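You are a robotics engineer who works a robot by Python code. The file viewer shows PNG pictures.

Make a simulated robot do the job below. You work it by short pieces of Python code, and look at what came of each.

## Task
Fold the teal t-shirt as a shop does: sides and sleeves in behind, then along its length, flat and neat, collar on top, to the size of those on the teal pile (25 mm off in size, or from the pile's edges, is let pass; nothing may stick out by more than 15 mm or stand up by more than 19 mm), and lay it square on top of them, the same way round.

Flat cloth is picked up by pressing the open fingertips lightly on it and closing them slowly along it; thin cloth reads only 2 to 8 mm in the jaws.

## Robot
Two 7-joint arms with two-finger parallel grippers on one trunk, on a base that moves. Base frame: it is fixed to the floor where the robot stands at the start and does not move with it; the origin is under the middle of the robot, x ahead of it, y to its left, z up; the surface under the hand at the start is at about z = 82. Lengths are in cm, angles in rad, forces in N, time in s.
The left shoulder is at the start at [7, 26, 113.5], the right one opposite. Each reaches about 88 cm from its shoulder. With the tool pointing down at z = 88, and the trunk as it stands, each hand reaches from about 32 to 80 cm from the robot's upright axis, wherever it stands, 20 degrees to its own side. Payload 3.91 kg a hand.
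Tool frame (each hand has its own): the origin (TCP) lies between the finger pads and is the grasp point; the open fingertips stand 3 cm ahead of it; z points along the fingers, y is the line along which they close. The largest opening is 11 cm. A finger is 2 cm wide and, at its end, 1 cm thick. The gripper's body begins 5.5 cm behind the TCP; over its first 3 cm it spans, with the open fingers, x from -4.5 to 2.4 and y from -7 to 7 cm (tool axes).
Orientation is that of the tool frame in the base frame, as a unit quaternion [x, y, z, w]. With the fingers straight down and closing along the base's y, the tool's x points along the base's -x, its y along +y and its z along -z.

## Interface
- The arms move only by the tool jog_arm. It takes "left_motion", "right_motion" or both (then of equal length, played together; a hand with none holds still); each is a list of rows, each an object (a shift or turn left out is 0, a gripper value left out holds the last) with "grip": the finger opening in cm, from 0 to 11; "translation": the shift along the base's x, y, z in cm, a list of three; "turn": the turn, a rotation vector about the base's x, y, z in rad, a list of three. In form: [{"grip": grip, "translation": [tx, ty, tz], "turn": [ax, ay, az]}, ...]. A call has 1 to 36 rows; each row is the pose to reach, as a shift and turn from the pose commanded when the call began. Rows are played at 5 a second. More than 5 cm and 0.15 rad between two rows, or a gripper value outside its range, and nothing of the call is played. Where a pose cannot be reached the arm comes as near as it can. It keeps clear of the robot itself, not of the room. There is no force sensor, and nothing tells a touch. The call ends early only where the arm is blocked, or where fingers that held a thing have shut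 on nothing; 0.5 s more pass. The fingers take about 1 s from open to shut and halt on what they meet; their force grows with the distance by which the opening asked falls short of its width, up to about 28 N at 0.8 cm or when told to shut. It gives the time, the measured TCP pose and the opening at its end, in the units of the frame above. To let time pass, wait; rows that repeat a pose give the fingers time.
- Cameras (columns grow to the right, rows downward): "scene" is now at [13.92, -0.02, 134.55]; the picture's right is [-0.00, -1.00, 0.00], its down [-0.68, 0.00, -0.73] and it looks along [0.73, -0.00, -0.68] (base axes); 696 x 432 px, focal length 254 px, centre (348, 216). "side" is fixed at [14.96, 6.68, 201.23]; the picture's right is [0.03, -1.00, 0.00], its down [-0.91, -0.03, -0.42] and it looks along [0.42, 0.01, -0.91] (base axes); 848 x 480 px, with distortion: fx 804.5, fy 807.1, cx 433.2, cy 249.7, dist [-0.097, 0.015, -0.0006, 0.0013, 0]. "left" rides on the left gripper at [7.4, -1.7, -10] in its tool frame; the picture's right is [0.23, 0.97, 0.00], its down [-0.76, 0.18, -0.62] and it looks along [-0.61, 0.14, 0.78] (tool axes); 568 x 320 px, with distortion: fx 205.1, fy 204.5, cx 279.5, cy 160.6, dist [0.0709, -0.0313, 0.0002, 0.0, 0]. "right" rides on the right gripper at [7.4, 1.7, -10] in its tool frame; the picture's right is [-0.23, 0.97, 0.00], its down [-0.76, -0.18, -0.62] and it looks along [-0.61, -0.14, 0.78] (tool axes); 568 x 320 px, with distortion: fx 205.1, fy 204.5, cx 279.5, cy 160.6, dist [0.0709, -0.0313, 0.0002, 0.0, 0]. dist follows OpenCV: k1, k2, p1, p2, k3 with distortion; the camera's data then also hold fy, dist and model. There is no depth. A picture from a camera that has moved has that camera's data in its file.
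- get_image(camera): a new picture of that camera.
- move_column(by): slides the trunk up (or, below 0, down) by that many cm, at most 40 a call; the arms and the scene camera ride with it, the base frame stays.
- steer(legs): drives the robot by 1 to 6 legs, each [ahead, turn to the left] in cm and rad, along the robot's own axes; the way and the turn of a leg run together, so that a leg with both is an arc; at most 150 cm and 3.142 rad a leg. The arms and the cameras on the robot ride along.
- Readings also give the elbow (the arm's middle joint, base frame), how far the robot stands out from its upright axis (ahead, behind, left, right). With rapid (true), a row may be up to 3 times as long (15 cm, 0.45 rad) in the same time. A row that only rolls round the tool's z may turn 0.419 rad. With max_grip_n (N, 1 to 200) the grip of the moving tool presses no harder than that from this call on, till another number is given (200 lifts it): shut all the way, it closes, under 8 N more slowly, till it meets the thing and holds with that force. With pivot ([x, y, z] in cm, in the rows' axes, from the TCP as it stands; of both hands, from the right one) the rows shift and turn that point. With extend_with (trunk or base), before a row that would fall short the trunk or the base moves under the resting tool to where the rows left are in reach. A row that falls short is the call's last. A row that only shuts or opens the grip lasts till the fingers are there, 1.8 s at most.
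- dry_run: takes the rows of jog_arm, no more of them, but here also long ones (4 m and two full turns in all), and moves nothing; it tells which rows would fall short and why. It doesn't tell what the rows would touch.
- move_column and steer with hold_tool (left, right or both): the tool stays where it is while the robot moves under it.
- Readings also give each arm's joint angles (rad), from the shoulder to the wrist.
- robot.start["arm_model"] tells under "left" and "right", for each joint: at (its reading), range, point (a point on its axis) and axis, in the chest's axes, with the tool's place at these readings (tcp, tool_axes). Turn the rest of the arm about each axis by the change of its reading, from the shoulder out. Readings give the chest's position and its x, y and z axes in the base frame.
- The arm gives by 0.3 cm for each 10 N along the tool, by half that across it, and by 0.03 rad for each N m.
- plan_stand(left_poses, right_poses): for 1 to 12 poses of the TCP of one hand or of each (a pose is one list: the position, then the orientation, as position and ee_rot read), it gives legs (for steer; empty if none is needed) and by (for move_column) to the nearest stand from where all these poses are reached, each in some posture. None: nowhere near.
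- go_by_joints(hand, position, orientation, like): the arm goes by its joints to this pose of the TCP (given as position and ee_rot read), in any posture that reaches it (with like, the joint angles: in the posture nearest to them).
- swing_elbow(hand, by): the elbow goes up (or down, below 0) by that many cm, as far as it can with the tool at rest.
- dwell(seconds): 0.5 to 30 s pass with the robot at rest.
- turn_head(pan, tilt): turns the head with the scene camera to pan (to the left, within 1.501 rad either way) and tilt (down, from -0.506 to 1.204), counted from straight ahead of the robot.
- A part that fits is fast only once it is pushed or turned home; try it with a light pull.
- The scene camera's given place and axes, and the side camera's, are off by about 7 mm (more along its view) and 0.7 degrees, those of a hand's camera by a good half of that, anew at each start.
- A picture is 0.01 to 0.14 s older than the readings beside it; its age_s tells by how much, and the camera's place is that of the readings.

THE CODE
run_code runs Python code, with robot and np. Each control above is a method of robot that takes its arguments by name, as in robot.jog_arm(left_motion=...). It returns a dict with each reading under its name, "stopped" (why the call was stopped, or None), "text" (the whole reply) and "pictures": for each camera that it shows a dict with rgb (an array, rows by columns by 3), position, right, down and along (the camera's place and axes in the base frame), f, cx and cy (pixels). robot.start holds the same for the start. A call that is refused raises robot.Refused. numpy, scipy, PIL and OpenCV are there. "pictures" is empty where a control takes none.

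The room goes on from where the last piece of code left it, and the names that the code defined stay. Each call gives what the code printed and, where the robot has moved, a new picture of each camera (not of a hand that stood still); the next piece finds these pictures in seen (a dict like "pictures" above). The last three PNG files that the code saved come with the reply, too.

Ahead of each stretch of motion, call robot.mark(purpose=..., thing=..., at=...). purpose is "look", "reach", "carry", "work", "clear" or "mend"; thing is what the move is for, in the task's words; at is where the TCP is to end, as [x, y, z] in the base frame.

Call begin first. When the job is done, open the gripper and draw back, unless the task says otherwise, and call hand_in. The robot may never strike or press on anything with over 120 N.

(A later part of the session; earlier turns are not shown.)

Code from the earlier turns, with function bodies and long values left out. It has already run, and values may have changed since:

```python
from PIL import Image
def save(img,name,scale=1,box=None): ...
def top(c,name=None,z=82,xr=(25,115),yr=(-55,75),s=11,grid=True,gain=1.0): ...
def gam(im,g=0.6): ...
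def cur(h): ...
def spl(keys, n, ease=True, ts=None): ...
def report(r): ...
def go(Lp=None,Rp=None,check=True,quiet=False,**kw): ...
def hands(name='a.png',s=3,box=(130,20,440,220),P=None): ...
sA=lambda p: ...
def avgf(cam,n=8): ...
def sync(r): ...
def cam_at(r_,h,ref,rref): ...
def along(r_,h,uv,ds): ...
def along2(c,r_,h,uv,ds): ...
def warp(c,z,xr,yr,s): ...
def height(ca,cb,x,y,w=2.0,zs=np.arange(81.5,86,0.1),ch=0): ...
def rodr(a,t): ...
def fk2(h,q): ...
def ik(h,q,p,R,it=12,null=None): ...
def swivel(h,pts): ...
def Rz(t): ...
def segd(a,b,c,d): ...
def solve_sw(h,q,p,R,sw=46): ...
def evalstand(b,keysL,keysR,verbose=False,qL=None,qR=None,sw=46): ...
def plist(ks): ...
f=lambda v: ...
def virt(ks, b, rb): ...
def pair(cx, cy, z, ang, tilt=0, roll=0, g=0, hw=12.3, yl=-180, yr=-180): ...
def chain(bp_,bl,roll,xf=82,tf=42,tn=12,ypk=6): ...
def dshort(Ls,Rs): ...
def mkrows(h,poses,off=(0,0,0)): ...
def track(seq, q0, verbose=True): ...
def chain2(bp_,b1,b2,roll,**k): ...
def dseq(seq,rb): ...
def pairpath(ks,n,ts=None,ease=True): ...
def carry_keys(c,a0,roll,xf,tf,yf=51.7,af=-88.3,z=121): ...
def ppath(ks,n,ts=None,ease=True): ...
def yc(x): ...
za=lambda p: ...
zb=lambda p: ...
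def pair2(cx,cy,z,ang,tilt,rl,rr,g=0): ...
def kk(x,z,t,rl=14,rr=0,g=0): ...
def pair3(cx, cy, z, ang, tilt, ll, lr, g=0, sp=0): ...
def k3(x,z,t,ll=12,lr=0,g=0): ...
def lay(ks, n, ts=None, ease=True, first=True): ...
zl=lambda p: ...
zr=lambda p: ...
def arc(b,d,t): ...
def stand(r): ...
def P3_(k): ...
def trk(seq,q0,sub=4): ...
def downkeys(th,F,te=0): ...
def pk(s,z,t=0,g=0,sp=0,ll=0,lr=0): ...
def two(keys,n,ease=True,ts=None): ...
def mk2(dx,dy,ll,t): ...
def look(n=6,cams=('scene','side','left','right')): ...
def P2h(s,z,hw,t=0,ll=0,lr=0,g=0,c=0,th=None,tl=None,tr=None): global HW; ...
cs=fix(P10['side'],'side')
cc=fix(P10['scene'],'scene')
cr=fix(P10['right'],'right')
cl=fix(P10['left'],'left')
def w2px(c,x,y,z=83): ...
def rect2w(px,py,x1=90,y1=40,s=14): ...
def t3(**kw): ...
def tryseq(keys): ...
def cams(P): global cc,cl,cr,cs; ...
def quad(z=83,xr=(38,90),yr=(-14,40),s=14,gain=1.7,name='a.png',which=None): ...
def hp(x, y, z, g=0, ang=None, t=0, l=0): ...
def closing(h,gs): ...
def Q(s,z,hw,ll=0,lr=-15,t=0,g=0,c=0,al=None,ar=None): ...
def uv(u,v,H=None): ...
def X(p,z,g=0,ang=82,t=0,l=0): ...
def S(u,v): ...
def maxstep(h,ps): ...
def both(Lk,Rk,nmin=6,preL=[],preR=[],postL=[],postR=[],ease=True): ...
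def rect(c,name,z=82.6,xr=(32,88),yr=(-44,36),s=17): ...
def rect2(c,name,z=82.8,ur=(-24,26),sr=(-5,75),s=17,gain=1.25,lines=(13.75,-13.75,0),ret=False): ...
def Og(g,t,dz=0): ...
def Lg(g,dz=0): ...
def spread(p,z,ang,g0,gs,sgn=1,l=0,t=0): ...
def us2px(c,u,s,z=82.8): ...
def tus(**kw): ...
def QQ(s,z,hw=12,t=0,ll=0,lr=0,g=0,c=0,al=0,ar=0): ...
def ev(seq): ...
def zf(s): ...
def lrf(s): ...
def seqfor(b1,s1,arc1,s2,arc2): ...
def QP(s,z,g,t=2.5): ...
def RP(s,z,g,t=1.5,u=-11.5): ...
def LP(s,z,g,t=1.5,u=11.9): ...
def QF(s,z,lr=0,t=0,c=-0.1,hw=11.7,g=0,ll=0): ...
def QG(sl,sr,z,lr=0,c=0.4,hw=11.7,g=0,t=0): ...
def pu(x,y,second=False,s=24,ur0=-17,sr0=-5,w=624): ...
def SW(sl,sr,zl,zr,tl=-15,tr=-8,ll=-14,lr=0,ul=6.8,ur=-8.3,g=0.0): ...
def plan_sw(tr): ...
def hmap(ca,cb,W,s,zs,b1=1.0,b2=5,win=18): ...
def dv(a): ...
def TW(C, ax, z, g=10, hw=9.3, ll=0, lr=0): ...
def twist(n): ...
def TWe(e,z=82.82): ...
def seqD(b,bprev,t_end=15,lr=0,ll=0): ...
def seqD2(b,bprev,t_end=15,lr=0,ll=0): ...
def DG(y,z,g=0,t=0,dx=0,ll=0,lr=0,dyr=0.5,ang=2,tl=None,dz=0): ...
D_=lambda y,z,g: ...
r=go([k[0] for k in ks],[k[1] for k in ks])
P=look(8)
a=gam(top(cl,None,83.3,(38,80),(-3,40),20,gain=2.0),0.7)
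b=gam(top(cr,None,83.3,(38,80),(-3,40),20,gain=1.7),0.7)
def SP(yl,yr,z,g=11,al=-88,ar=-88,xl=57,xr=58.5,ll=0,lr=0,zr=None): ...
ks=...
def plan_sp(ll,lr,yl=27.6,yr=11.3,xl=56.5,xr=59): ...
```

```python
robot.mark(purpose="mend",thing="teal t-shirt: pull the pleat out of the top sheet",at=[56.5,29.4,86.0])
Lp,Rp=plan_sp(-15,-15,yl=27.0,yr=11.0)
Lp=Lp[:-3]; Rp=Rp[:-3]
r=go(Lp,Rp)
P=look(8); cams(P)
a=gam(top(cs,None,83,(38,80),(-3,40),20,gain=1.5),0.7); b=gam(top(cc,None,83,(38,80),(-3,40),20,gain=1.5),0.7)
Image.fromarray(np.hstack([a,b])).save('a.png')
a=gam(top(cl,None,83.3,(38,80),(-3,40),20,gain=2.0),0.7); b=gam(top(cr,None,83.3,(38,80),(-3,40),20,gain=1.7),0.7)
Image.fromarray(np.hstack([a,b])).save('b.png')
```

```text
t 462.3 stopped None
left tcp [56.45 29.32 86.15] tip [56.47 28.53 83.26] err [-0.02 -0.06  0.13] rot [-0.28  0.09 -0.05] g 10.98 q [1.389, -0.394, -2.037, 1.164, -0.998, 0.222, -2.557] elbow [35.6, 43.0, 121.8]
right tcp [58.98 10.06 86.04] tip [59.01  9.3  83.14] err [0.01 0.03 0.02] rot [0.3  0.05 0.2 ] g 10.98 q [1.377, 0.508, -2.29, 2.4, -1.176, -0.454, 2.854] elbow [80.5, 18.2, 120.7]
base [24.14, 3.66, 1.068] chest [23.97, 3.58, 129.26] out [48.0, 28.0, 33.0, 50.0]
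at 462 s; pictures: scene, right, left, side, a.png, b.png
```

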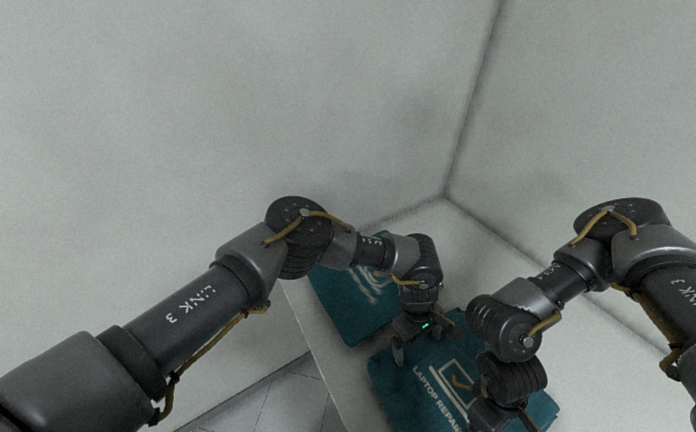

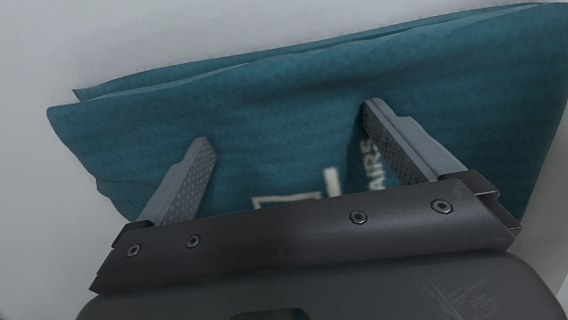

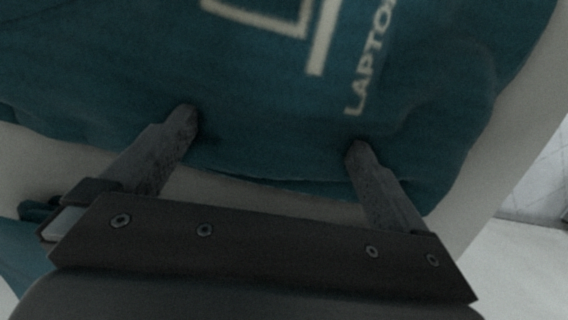

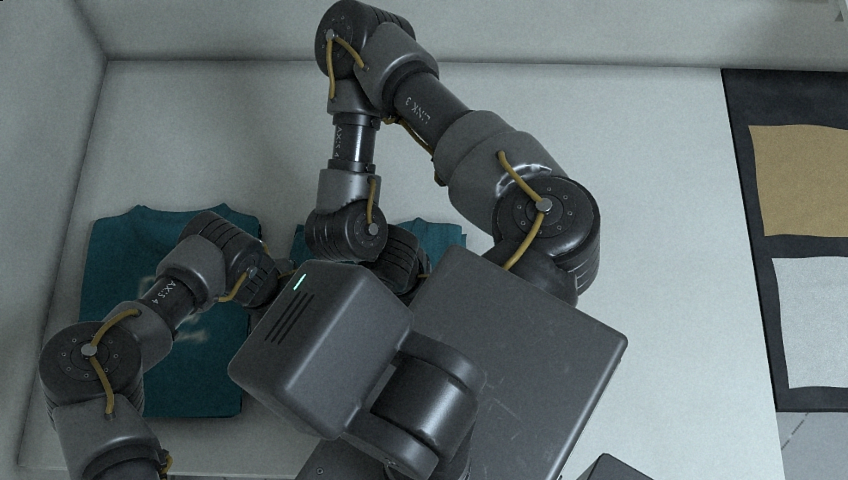

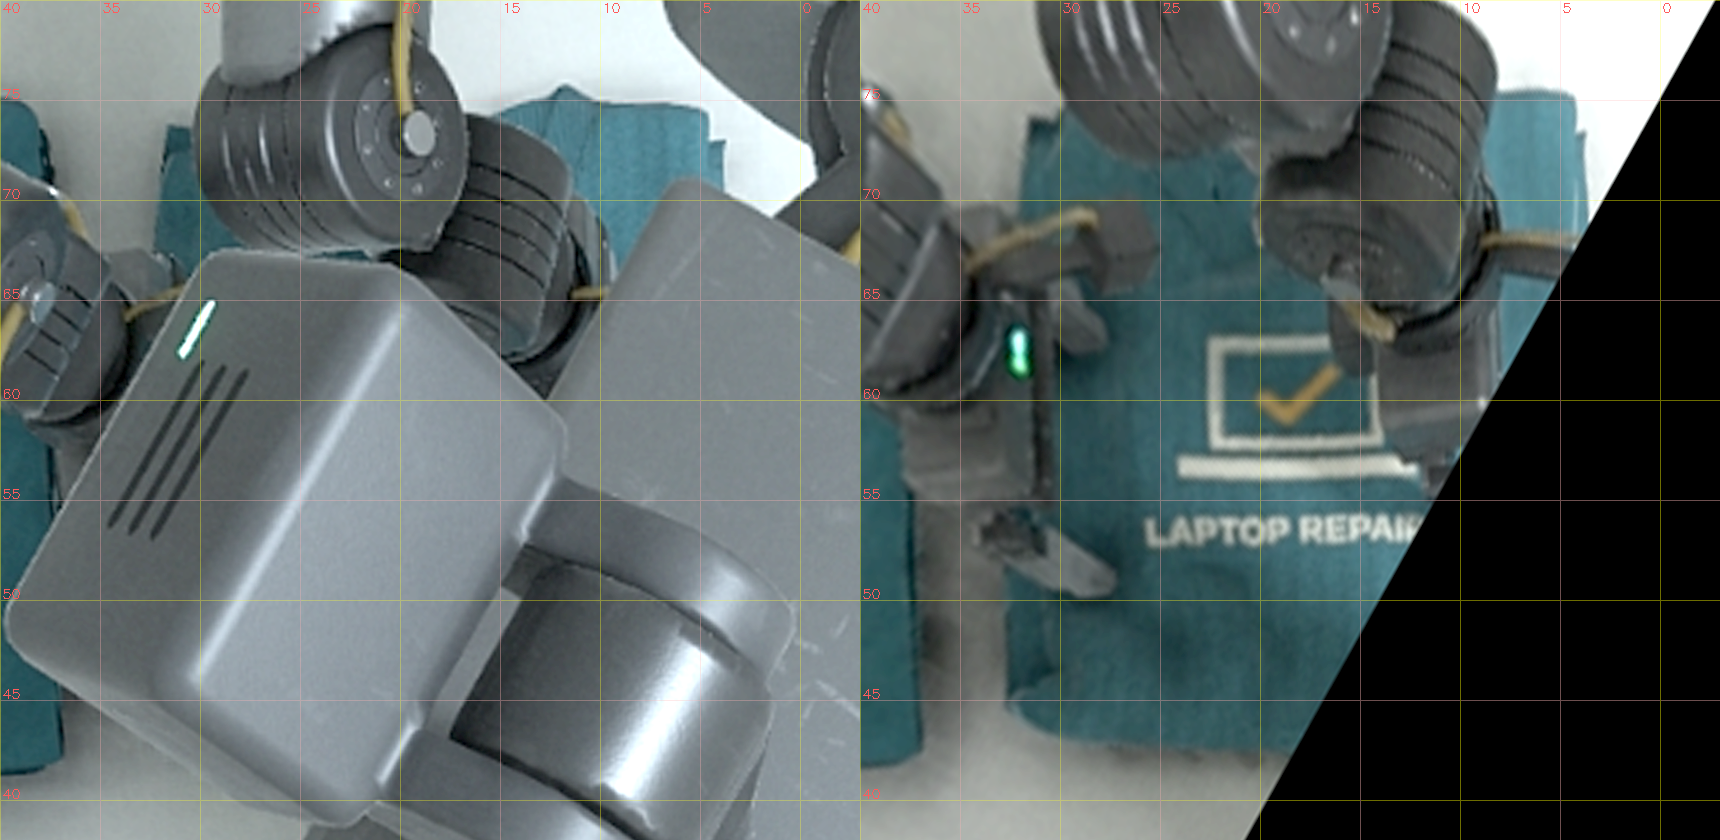

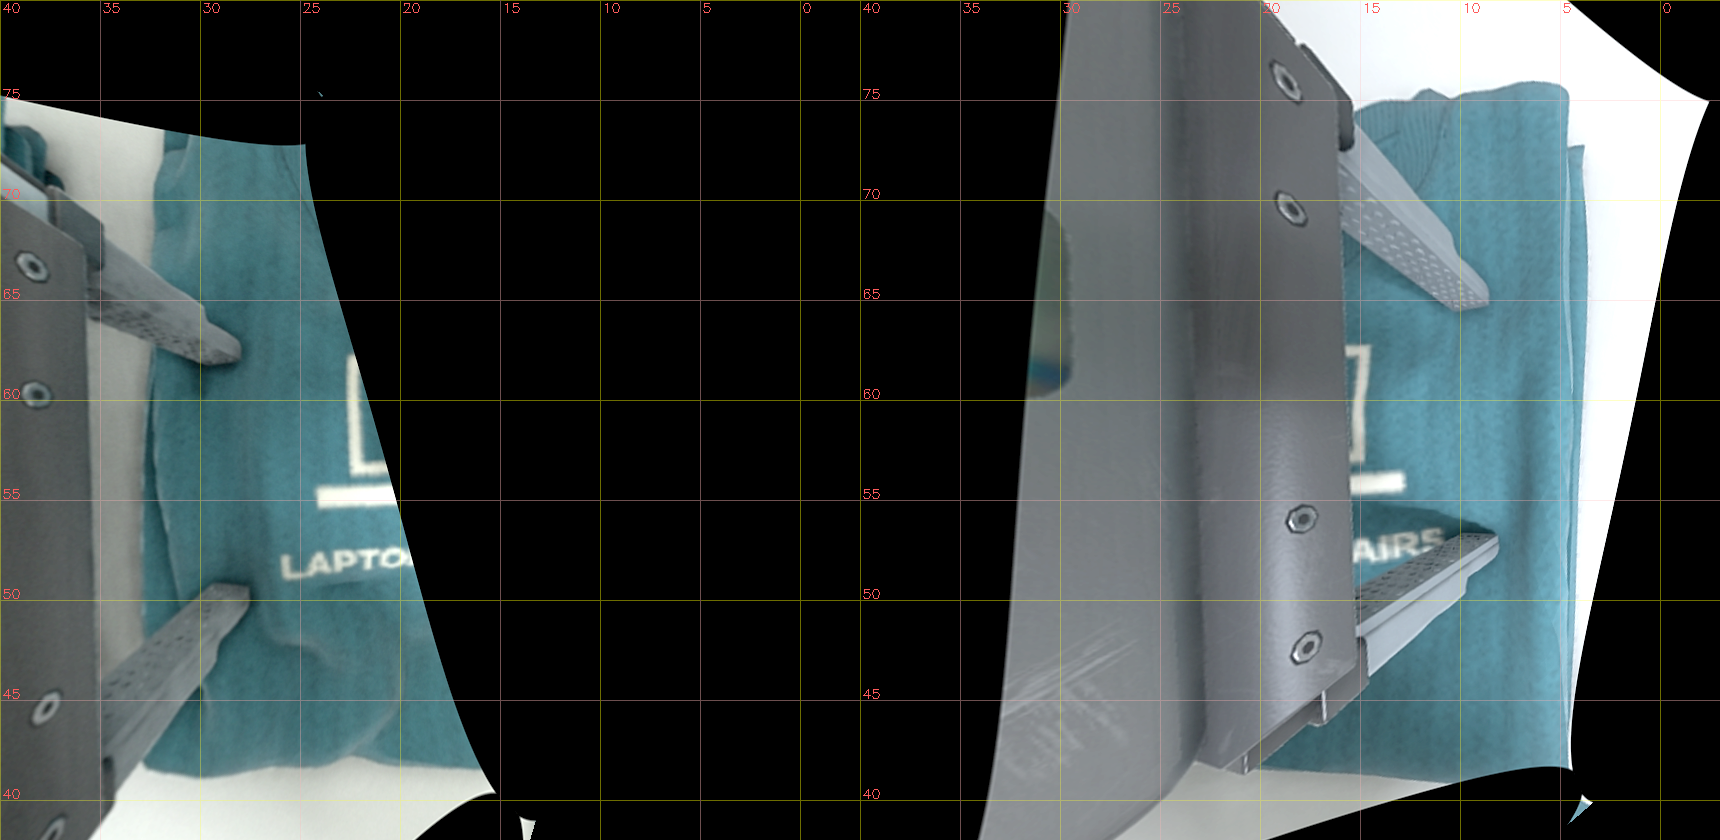

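```python
a_=-70
Lp=[hp(56.5,28.6,84.2,11,ang=-88,l=-15)]
Lp+=spl([Lp[0],hp(54,27.8,88,8,ang=-84,l=-13),hp(47.8,26.2,87.8,3.5,ang=-80,l=-10)],6)
Lp+=[hp(47.2,26.2,86.0,3.5,ang=-80,l=-10),hp(47.1,26.8,84.8,3.5,ang=-80,l=-10),hp(47.1,27.5,83.8,3.5,ang=-80,l=-10),hp(47.1,28.2,83.25,3.5,ang=-80,l=-10),hp(47.1,28.8,83.1,3.5,ang=-80,l=-10),hp(47.1,29.3,83.1,3.5,ang=-80,l=-10),hp(47.1,29.3,84.0,3.5,ang=-80,l=-10),hp(47.1,29.3,86.2,3.5,ang=-78,l=-9),hp(47.1,29.3,88.5,4.2,ang=-72,l=-7)]
print(maxstep('left',Lp),dshort(Lp,[cur('right')]*len(Lp)))
r=go(Lp,None)
P=look(8); cams(P)
a=gam(top(cl,None,83.3,(38,64),(12,40),28,gain=2.0),0.7); b=gam(top(cc,None,83.3,(38,64),(12,40),28,gain=1.5),0.7)
Image.fromarray(np.hstack([a,b])).save('a.png')
```

```text
(np.float64(2.3173007539850747), 0.11037926917691164) every row is in reach
t 466.3 stopped None
left tcp [46.93 29.8  91.42] tip [47.05 29.45 88.44] err [-0.06  0.15 -0.06] rot [ 0.04 -0.11  0.1 ] g 4.25 q [1.489, -0.188, -1.911, 1.78, -1.152, -0.105, -1.944] elbow [31.0, 49.4, 125.2]
right tcp [59.   10.09 86.09] tip [59.03  9.33 83.19] err [0.03 0.06 0.07] rot [ 0.22 -0.03  0.21] g 10.98 q [1.379, 0.508, -2.29, 2.402, -1.176, -0.45, 2.854] elbow [80.5, 18.2, 120.7]
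base [24.15, 3.66, 1.068] chest [23.99, 3.65, 129.26] out [50.0, 28.0, 33.0, 50.0]
at 466 s; pictures: scene, left, side, a.png
```

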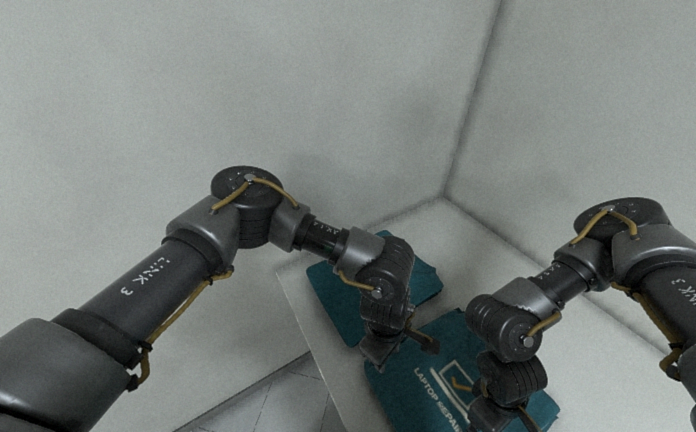

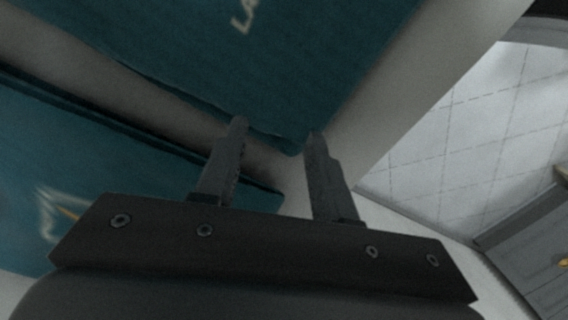

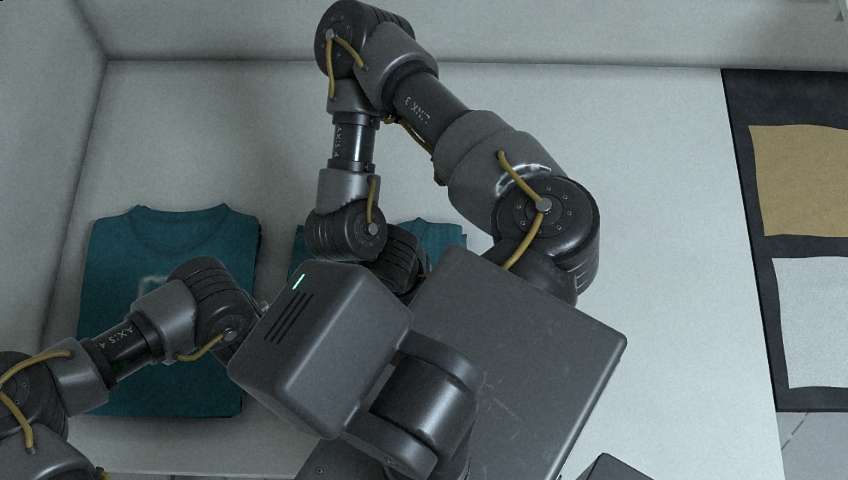

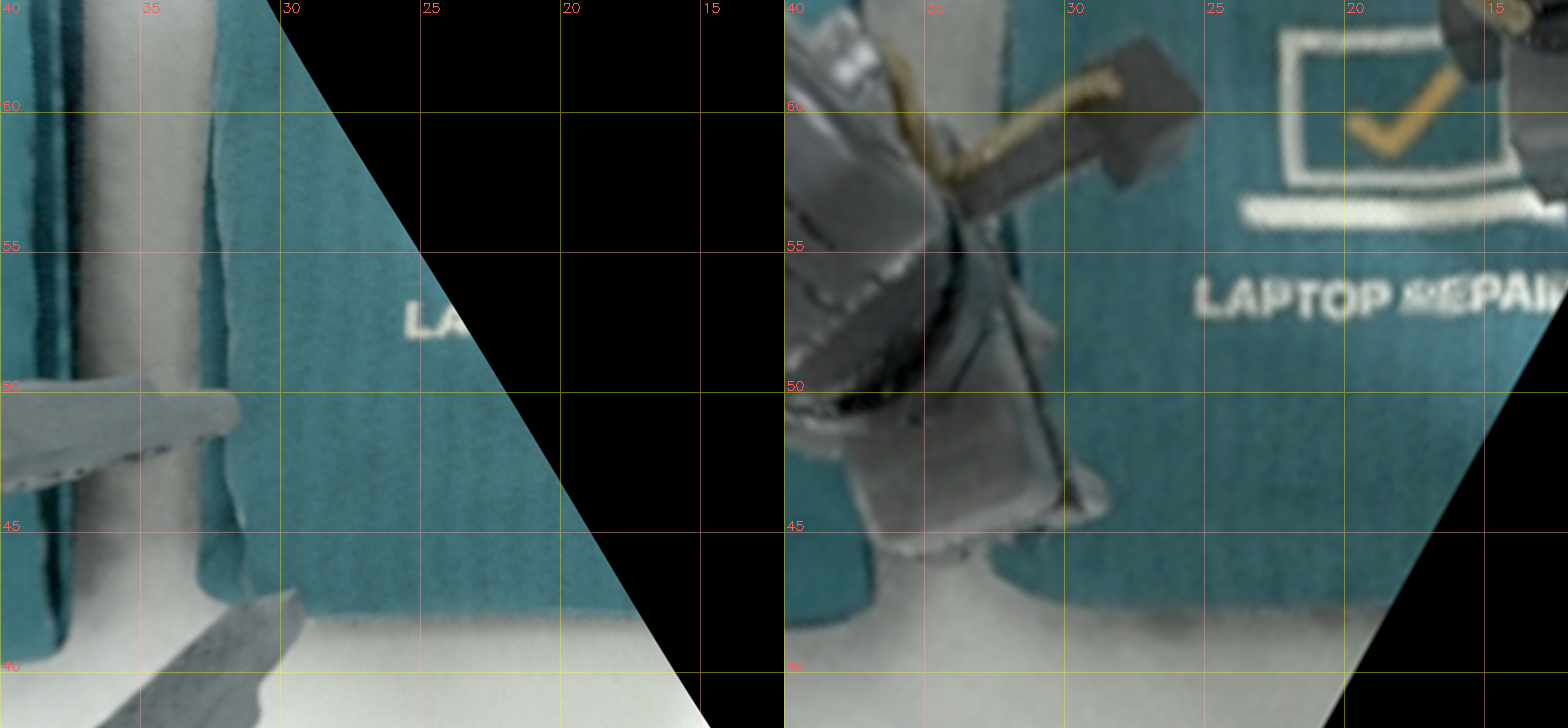

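```python
def BP(x,yi,g,zi=82.7,ang=0,gcmd=None,tmax=14):
    t=min(tmax,np.degrees(np.arcsin(0.85/(g+1)))); tr=np.radians(t)
    p=np.array([x,yi])+dv(ang+90)*(g/2)*np.cos(tr)
    return hp(p[0],p[1],zi-(g/2)*np.sin(tr),g if gcmd is None else gcmd,ang=ang,t=-t)
robot.mark(purpose="reach",thing="teal t-shirt: left edge of the folded shirt, both halves",at=[47.3,31.3,85.5])
Lk=[hp(47.3,30.3,89.5,5.4,ang=-35,l=-3,t=-4),BP(47.3,28.3,5.4,87.6,ang=-1)]
Rk=[hp(59.5,10.5,86.5,10.5,ang=-86,l=-15),hp(64,20,90,7.5,ang=-45,l=-8,t=-3),hp(67.6,29,89.3,5.4,ang=-8,t=-7),BP(67.8,27.4,5.4,87.6,ang=-1)]
Lp,Rp=both(Lk,Rk,nmin=12); print(len(Lp),dshort(Lp,Rp))
r=go(Lp,Rp)
P=look(8); cams(P)
hands('c.png',P=P,s=1.6,box=(0,0,568,300))
a=gam(top(cl,None,82.6,(38,58),(18,42),28,gain=2.0),0.7); b=gam(top(cr,None,82.6,(58,78),(18,42),28,gain=2.0),0.7)
Image.fromarray(np.hstack([a,b])).save('a.png')
rect(cc,'b.png',z=83.5,xr=(36,82),yr=(-2,45),s=20)
print(cl['position'],cr['position'])
```

```text
16 every row is in reach
t 470.3 stopped None
left tcp [47.29 31.44 90.18] tip [47.3  31.05 87.21] err [-0.06  0.07 -0.03] rot [ 0.18 -0.31 -0.13] g 5.24 q [1.408, -0.161, -1.852, 1.674, -1.241, -0.093, -0.833] elbow [30.1, 49.7, 122.5]
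right tcp [67.92 30.47 90.17] tip [67.91 30.08 87.2 ] err [ 0.07 -0.   -0.04] rot [0.07 0.05 0.08] g 5.3 q [1.614, 0.515, -2.154, 1.862, -1.108, -0.019, 0.819] elbow [81.1, 19.1, 129.1]
base [24.14, 3.66, 1.068] chest [24.02, 3.61, 129.35] out [54.0, 28.0, 32.0, 50.0]
[54.66 34.16 99.71] [ 75.6   30.04 100.57]
at 470 s; pictures: scene, right, left, side, c.png, a.png, b.png
```

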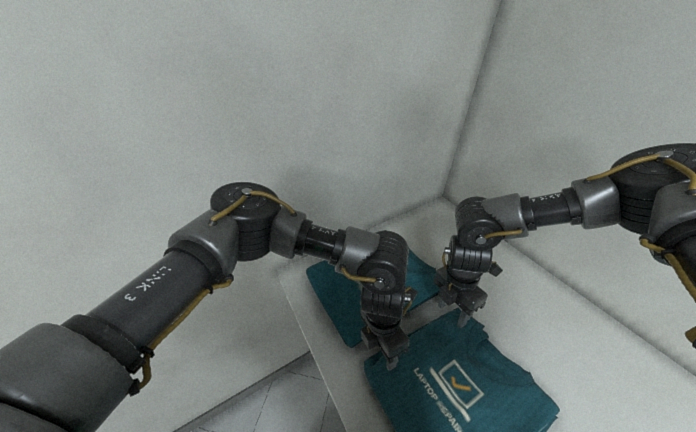

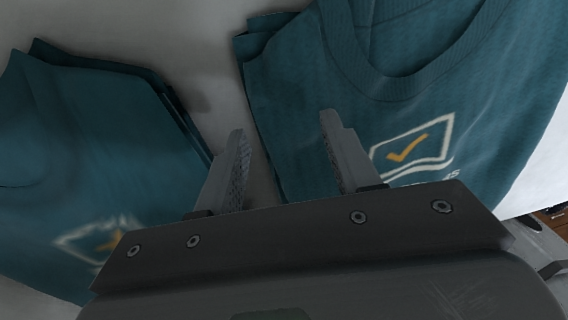

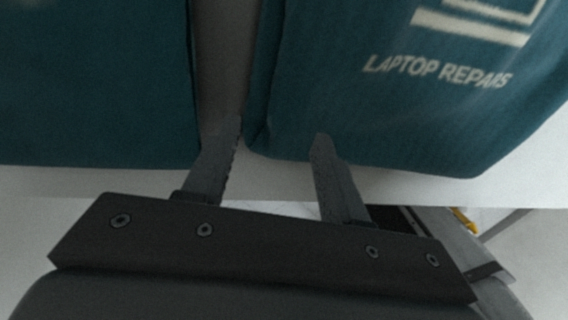

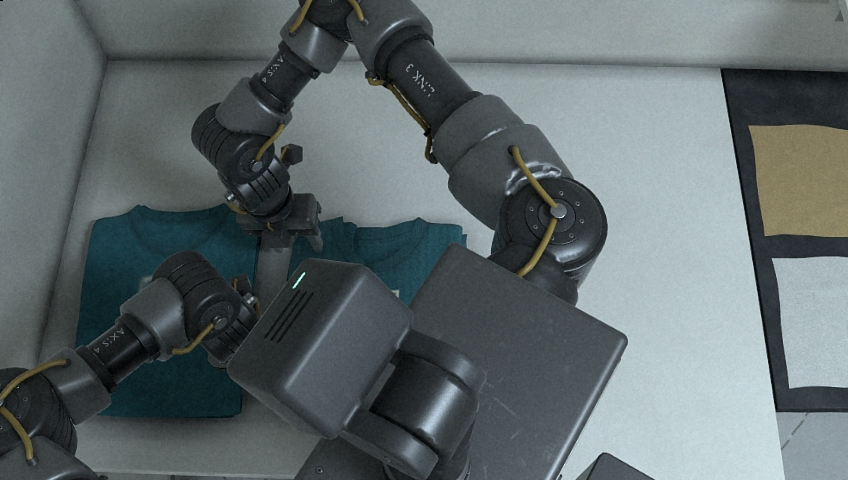

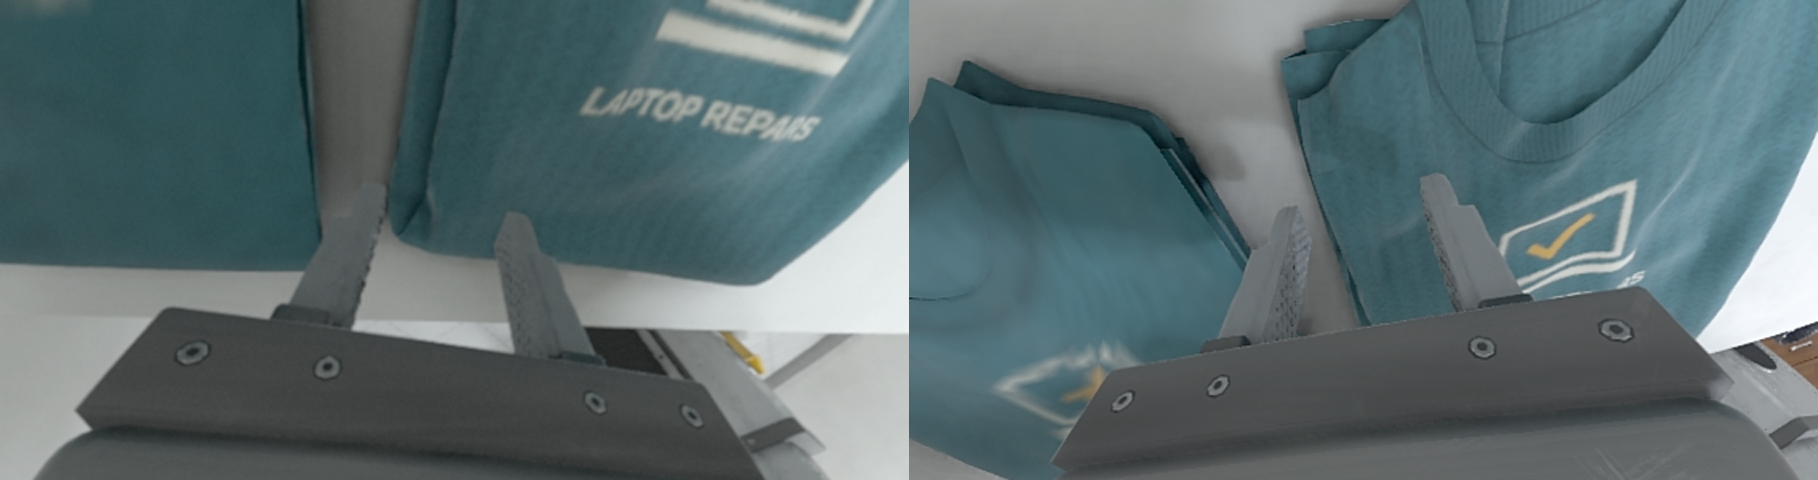

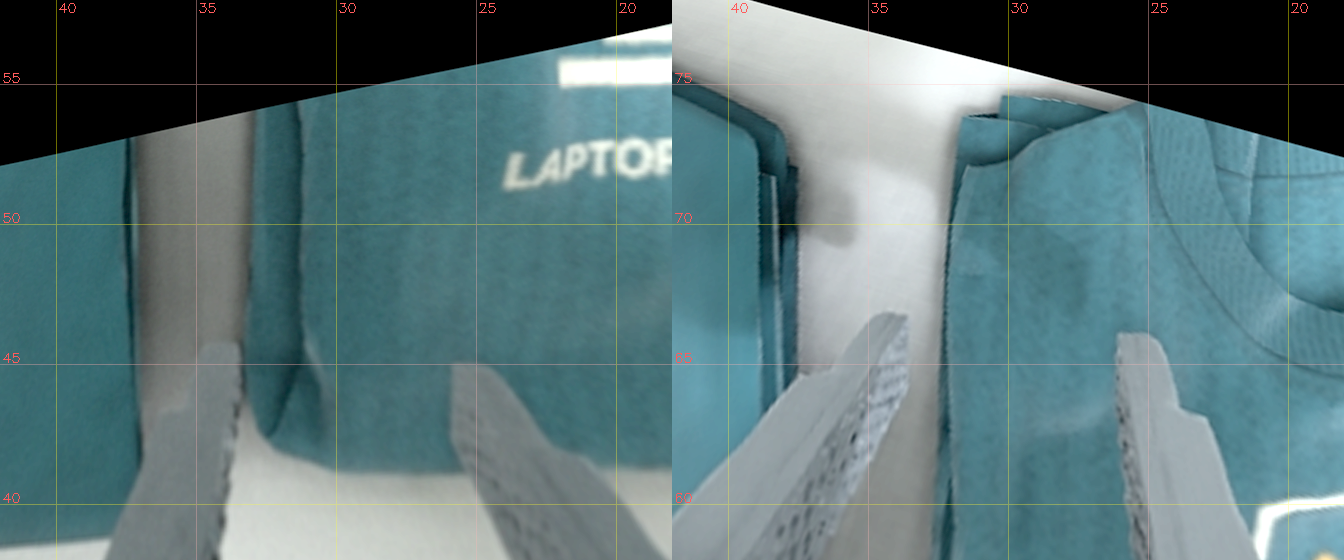

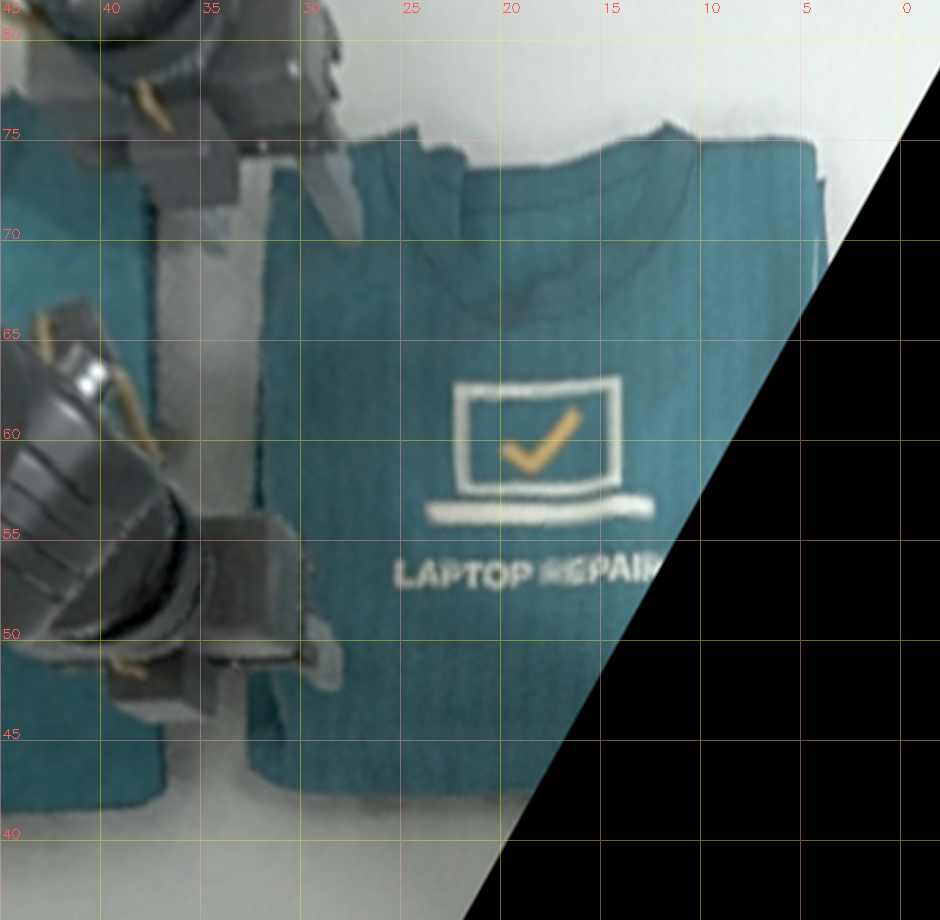

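```python
K=lambda g,zi=82.7,gc=None,dy=0: [BP(47.3,28.3+dy,g,zi,ang=-1,gcmd=gc),BP(67.8,27.45+dy,g,zi,ang=-1,gcmd=gc)]
ks=[K(5.4,85.6),K(5.4,84.0),K(5.4,83.1),K(5.4,82.7),K(5.4,82.7)]
r=go([k[0] for k in ks],[k[1] for k in ks])
hands('b.png',s=2.2,box=(100,0,480,260),P=look(3,('left','right')))
```

```text
t 471.5 stopped None
left tcp [47.32 31.53 85.58] tip [47.32 31.12 82.61] err [-0.03  0.16  0.27] rot [-0.17 -0.2  -0.25] g 5.24 q [1.326, -0.171, -1.92, 1.569, -1.178, -0.134, -0.927] elbow [30.0, 48.8, 119.5]
right tcp [67.87 30.57 85.48] tip [67.86 30.18 82.51] err [0.02 0.05 0.17] rot [ 0.07  0.05 -0.04] g 5.3 q [1.51, 0.489, -2.171, 1.759, -1.056, -0.07, 0.757] elbow [80.4, 19.7, 125.6]
base [24.15, 3.66, 1.068] chest [23.94, 3.59, 129.38] out [54.0, 28.0, 33.0, 49.0]
at 472 s; pictures: scene, right, left, side, b.png
```

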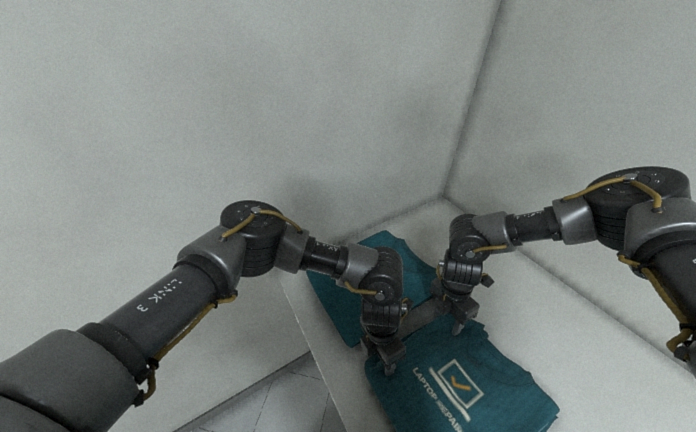

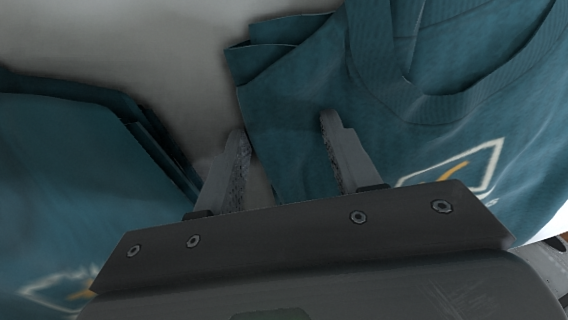

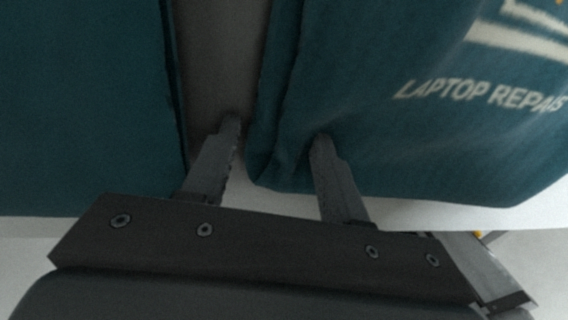

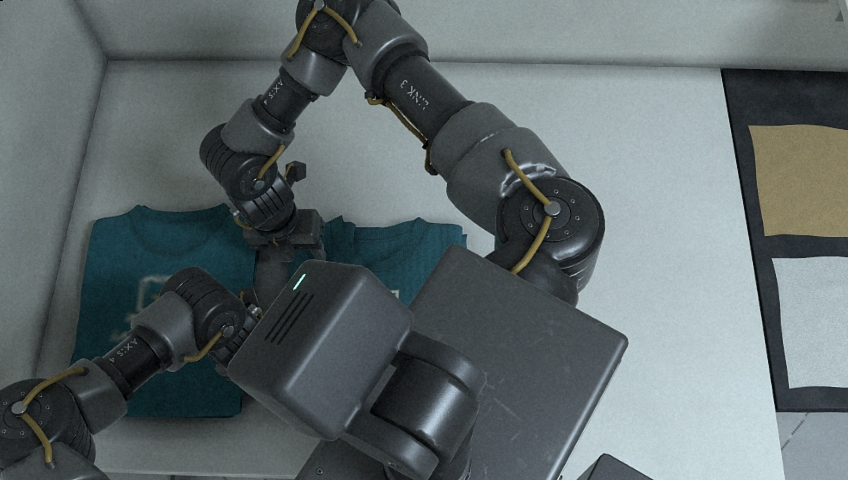

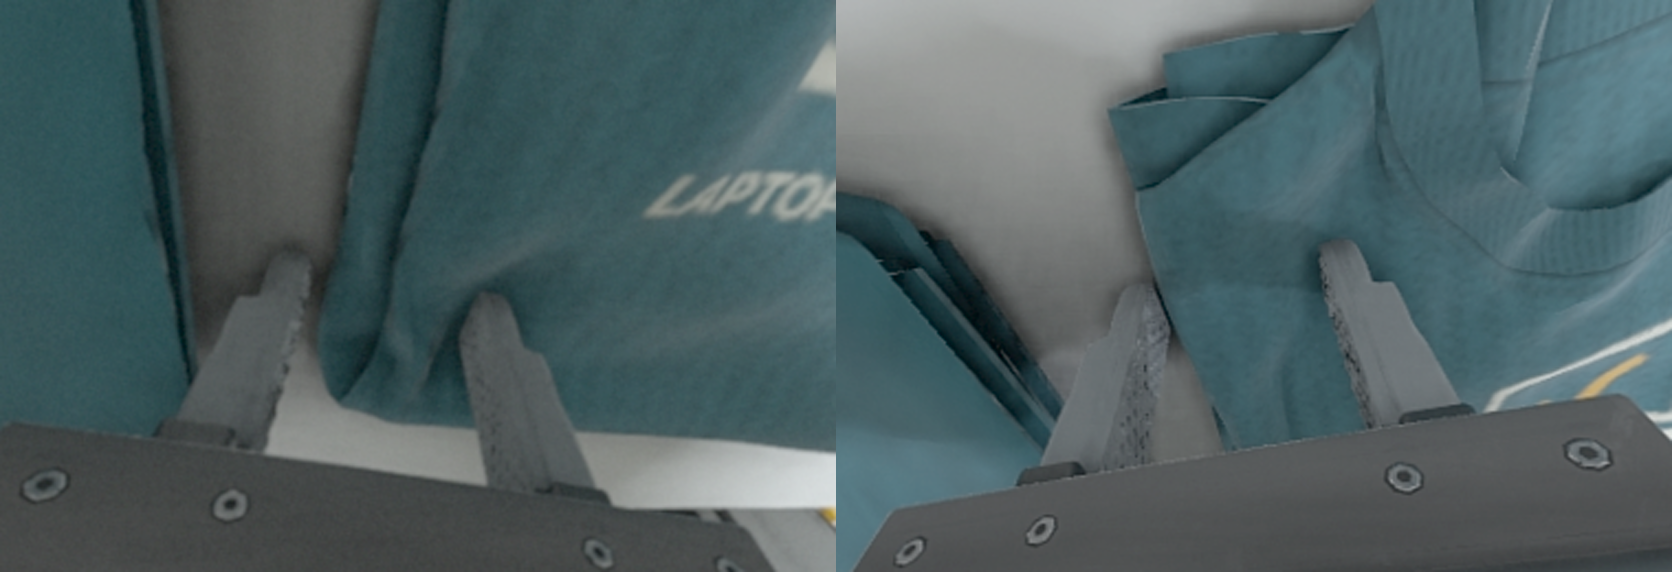

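```python
ks=[K(g) for g in (5.0,4.6,4.2,3.8,3.4,3.0,2.6,2.2,1.8)]+[K(1.5,gc=0)]+[K(1.3,gc=0)]*4
ks+=[K(1.3,83.4,0,0.1),K(1.3,85.0,0,0.5),K(1.3,86.5,0,1.0),K(1.3,87.3,0,1.3)]
r=go([k[0] for k in ks],[k[1] for k in ks])
P=look(8); cams(P)
hands('c.png',P=P,s=2.2,box=(100,0,480,260))
save(gam(np.clip(P['scene']['rgb']*1.5,0,255)),'a.png',4,(300,215,600,432))
```

```text
t 475.7 stopped None
left tcp [47.3  31.08 90.03] tip [47.29 30.35 87.12] err [-0.02  0.12 -0.02] rot [-0.14 -0.15 -0.25] g 0.68 q [1.379, -0.115, -1.822, 1.642, -1.201, -0.016, -0.913] elbow [28.7, 50.6, 121.5]
right tcp [67.87 30.06 90.05] tip [67.85 29.34 87.14] err [ 0.05 -0.05 -0.  ] rot [ 0.11  0.21 -0.07] g 0.78 q [1.593, 0.469, -2.136, 1.784, -1.19, 0.082, 0.796] elbow [80.0, 20.5, 128.5]
base [24.14, 3.66, 1.068] chest [24.03, 3.63, 129.35] out [55.0, 28.0, 32.0, 49.0]
at 476 s; pictures: scene, right, left, side, c.png, a.png
```

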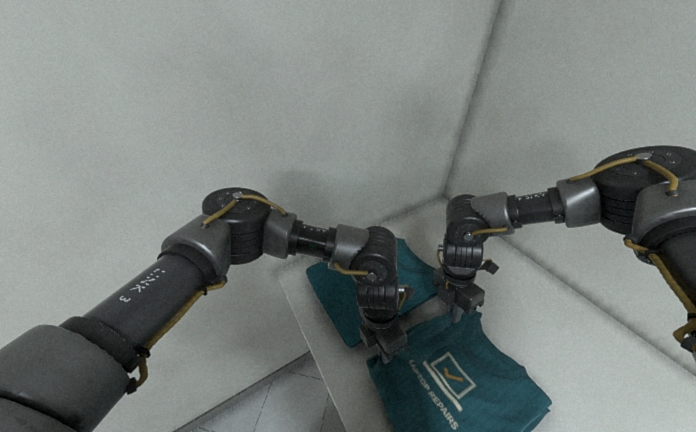

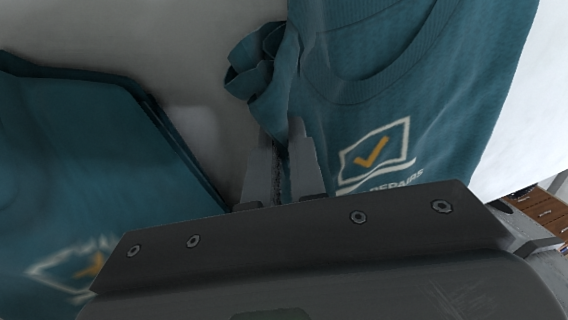

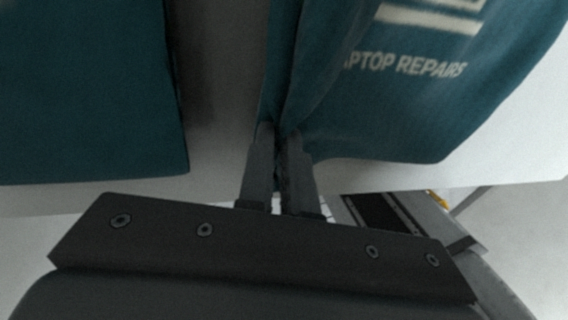

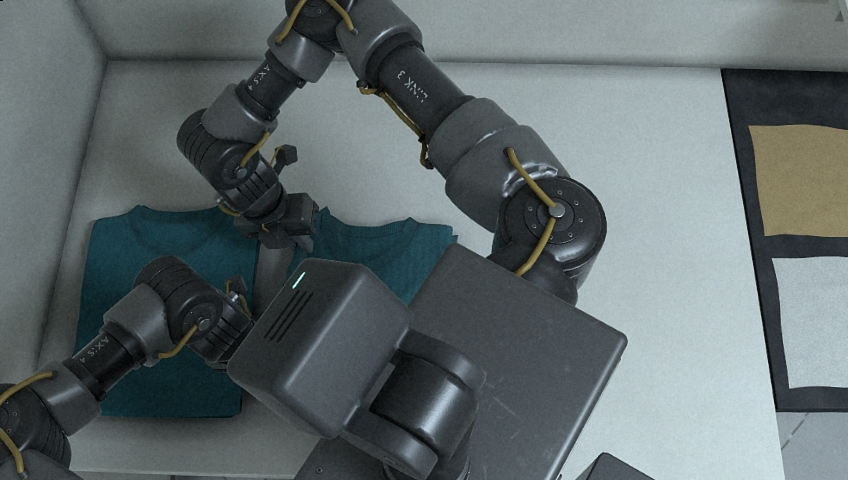

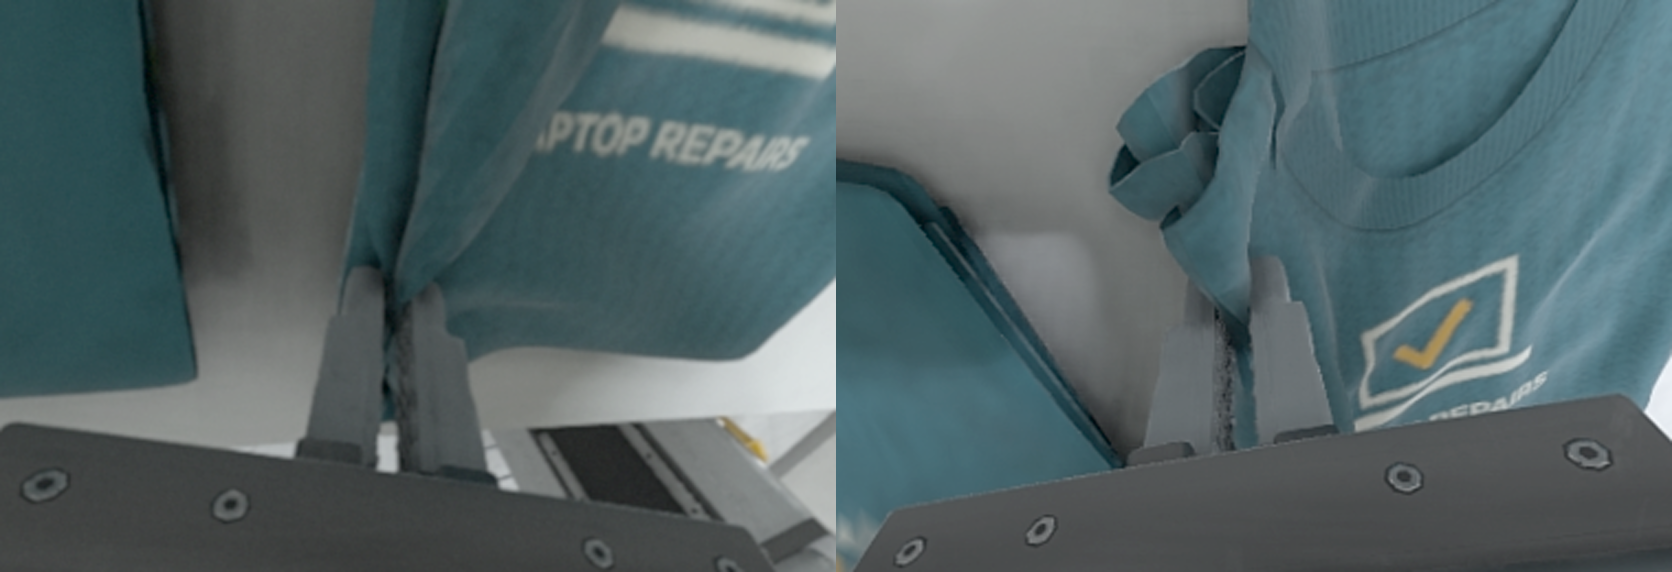

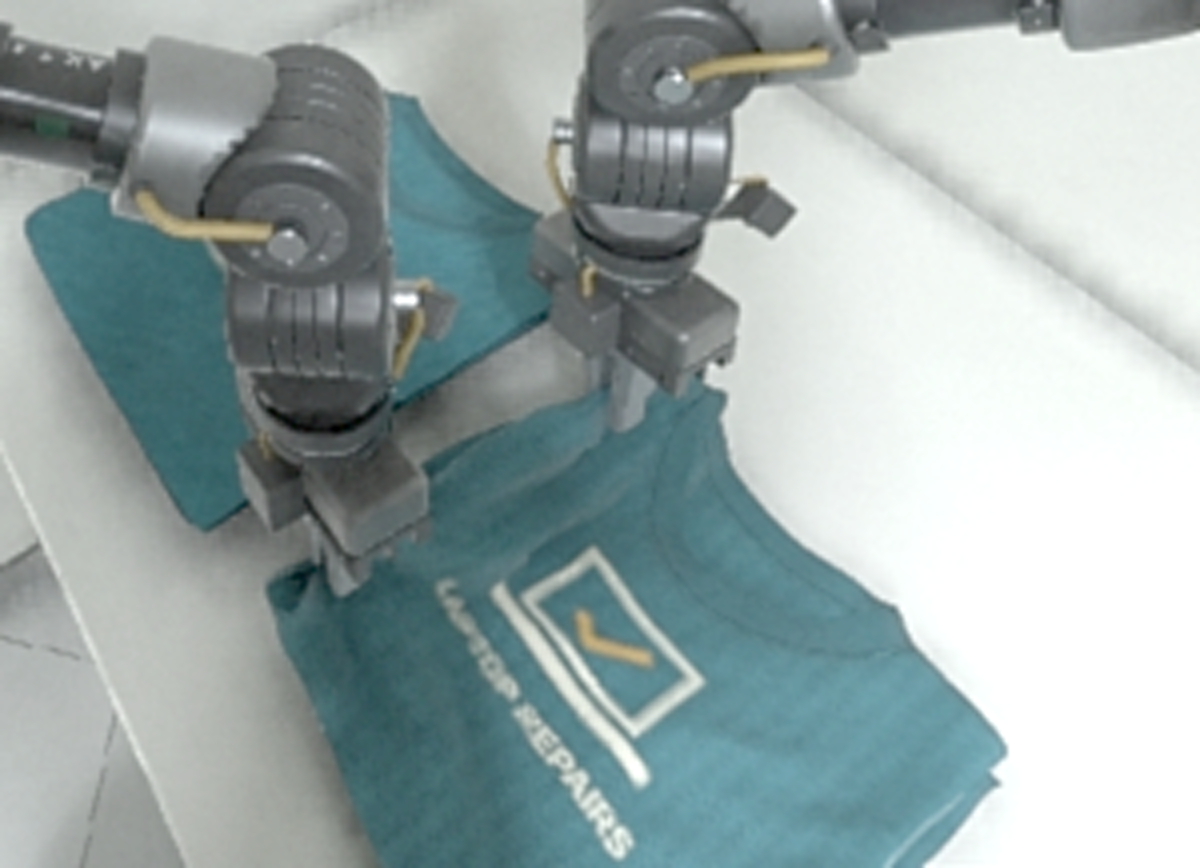

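```python
P=look(14); cams(P)
save(gam(np.clip(P['right']['rgb']*1.6,0,255)),'a.png',7,(170,0,370,215))
save(gam(np.clip(P['left']['rgb']*2.2,0,255)),'b.png',7,(200,0,380,215))
save(gam(np.clip(P['scene']['rgb']*1.8,0,255)),'c.png',10,(355,290,495,400))
```

```text
at 476 s; pictures: a.png, b.png, c.png
```

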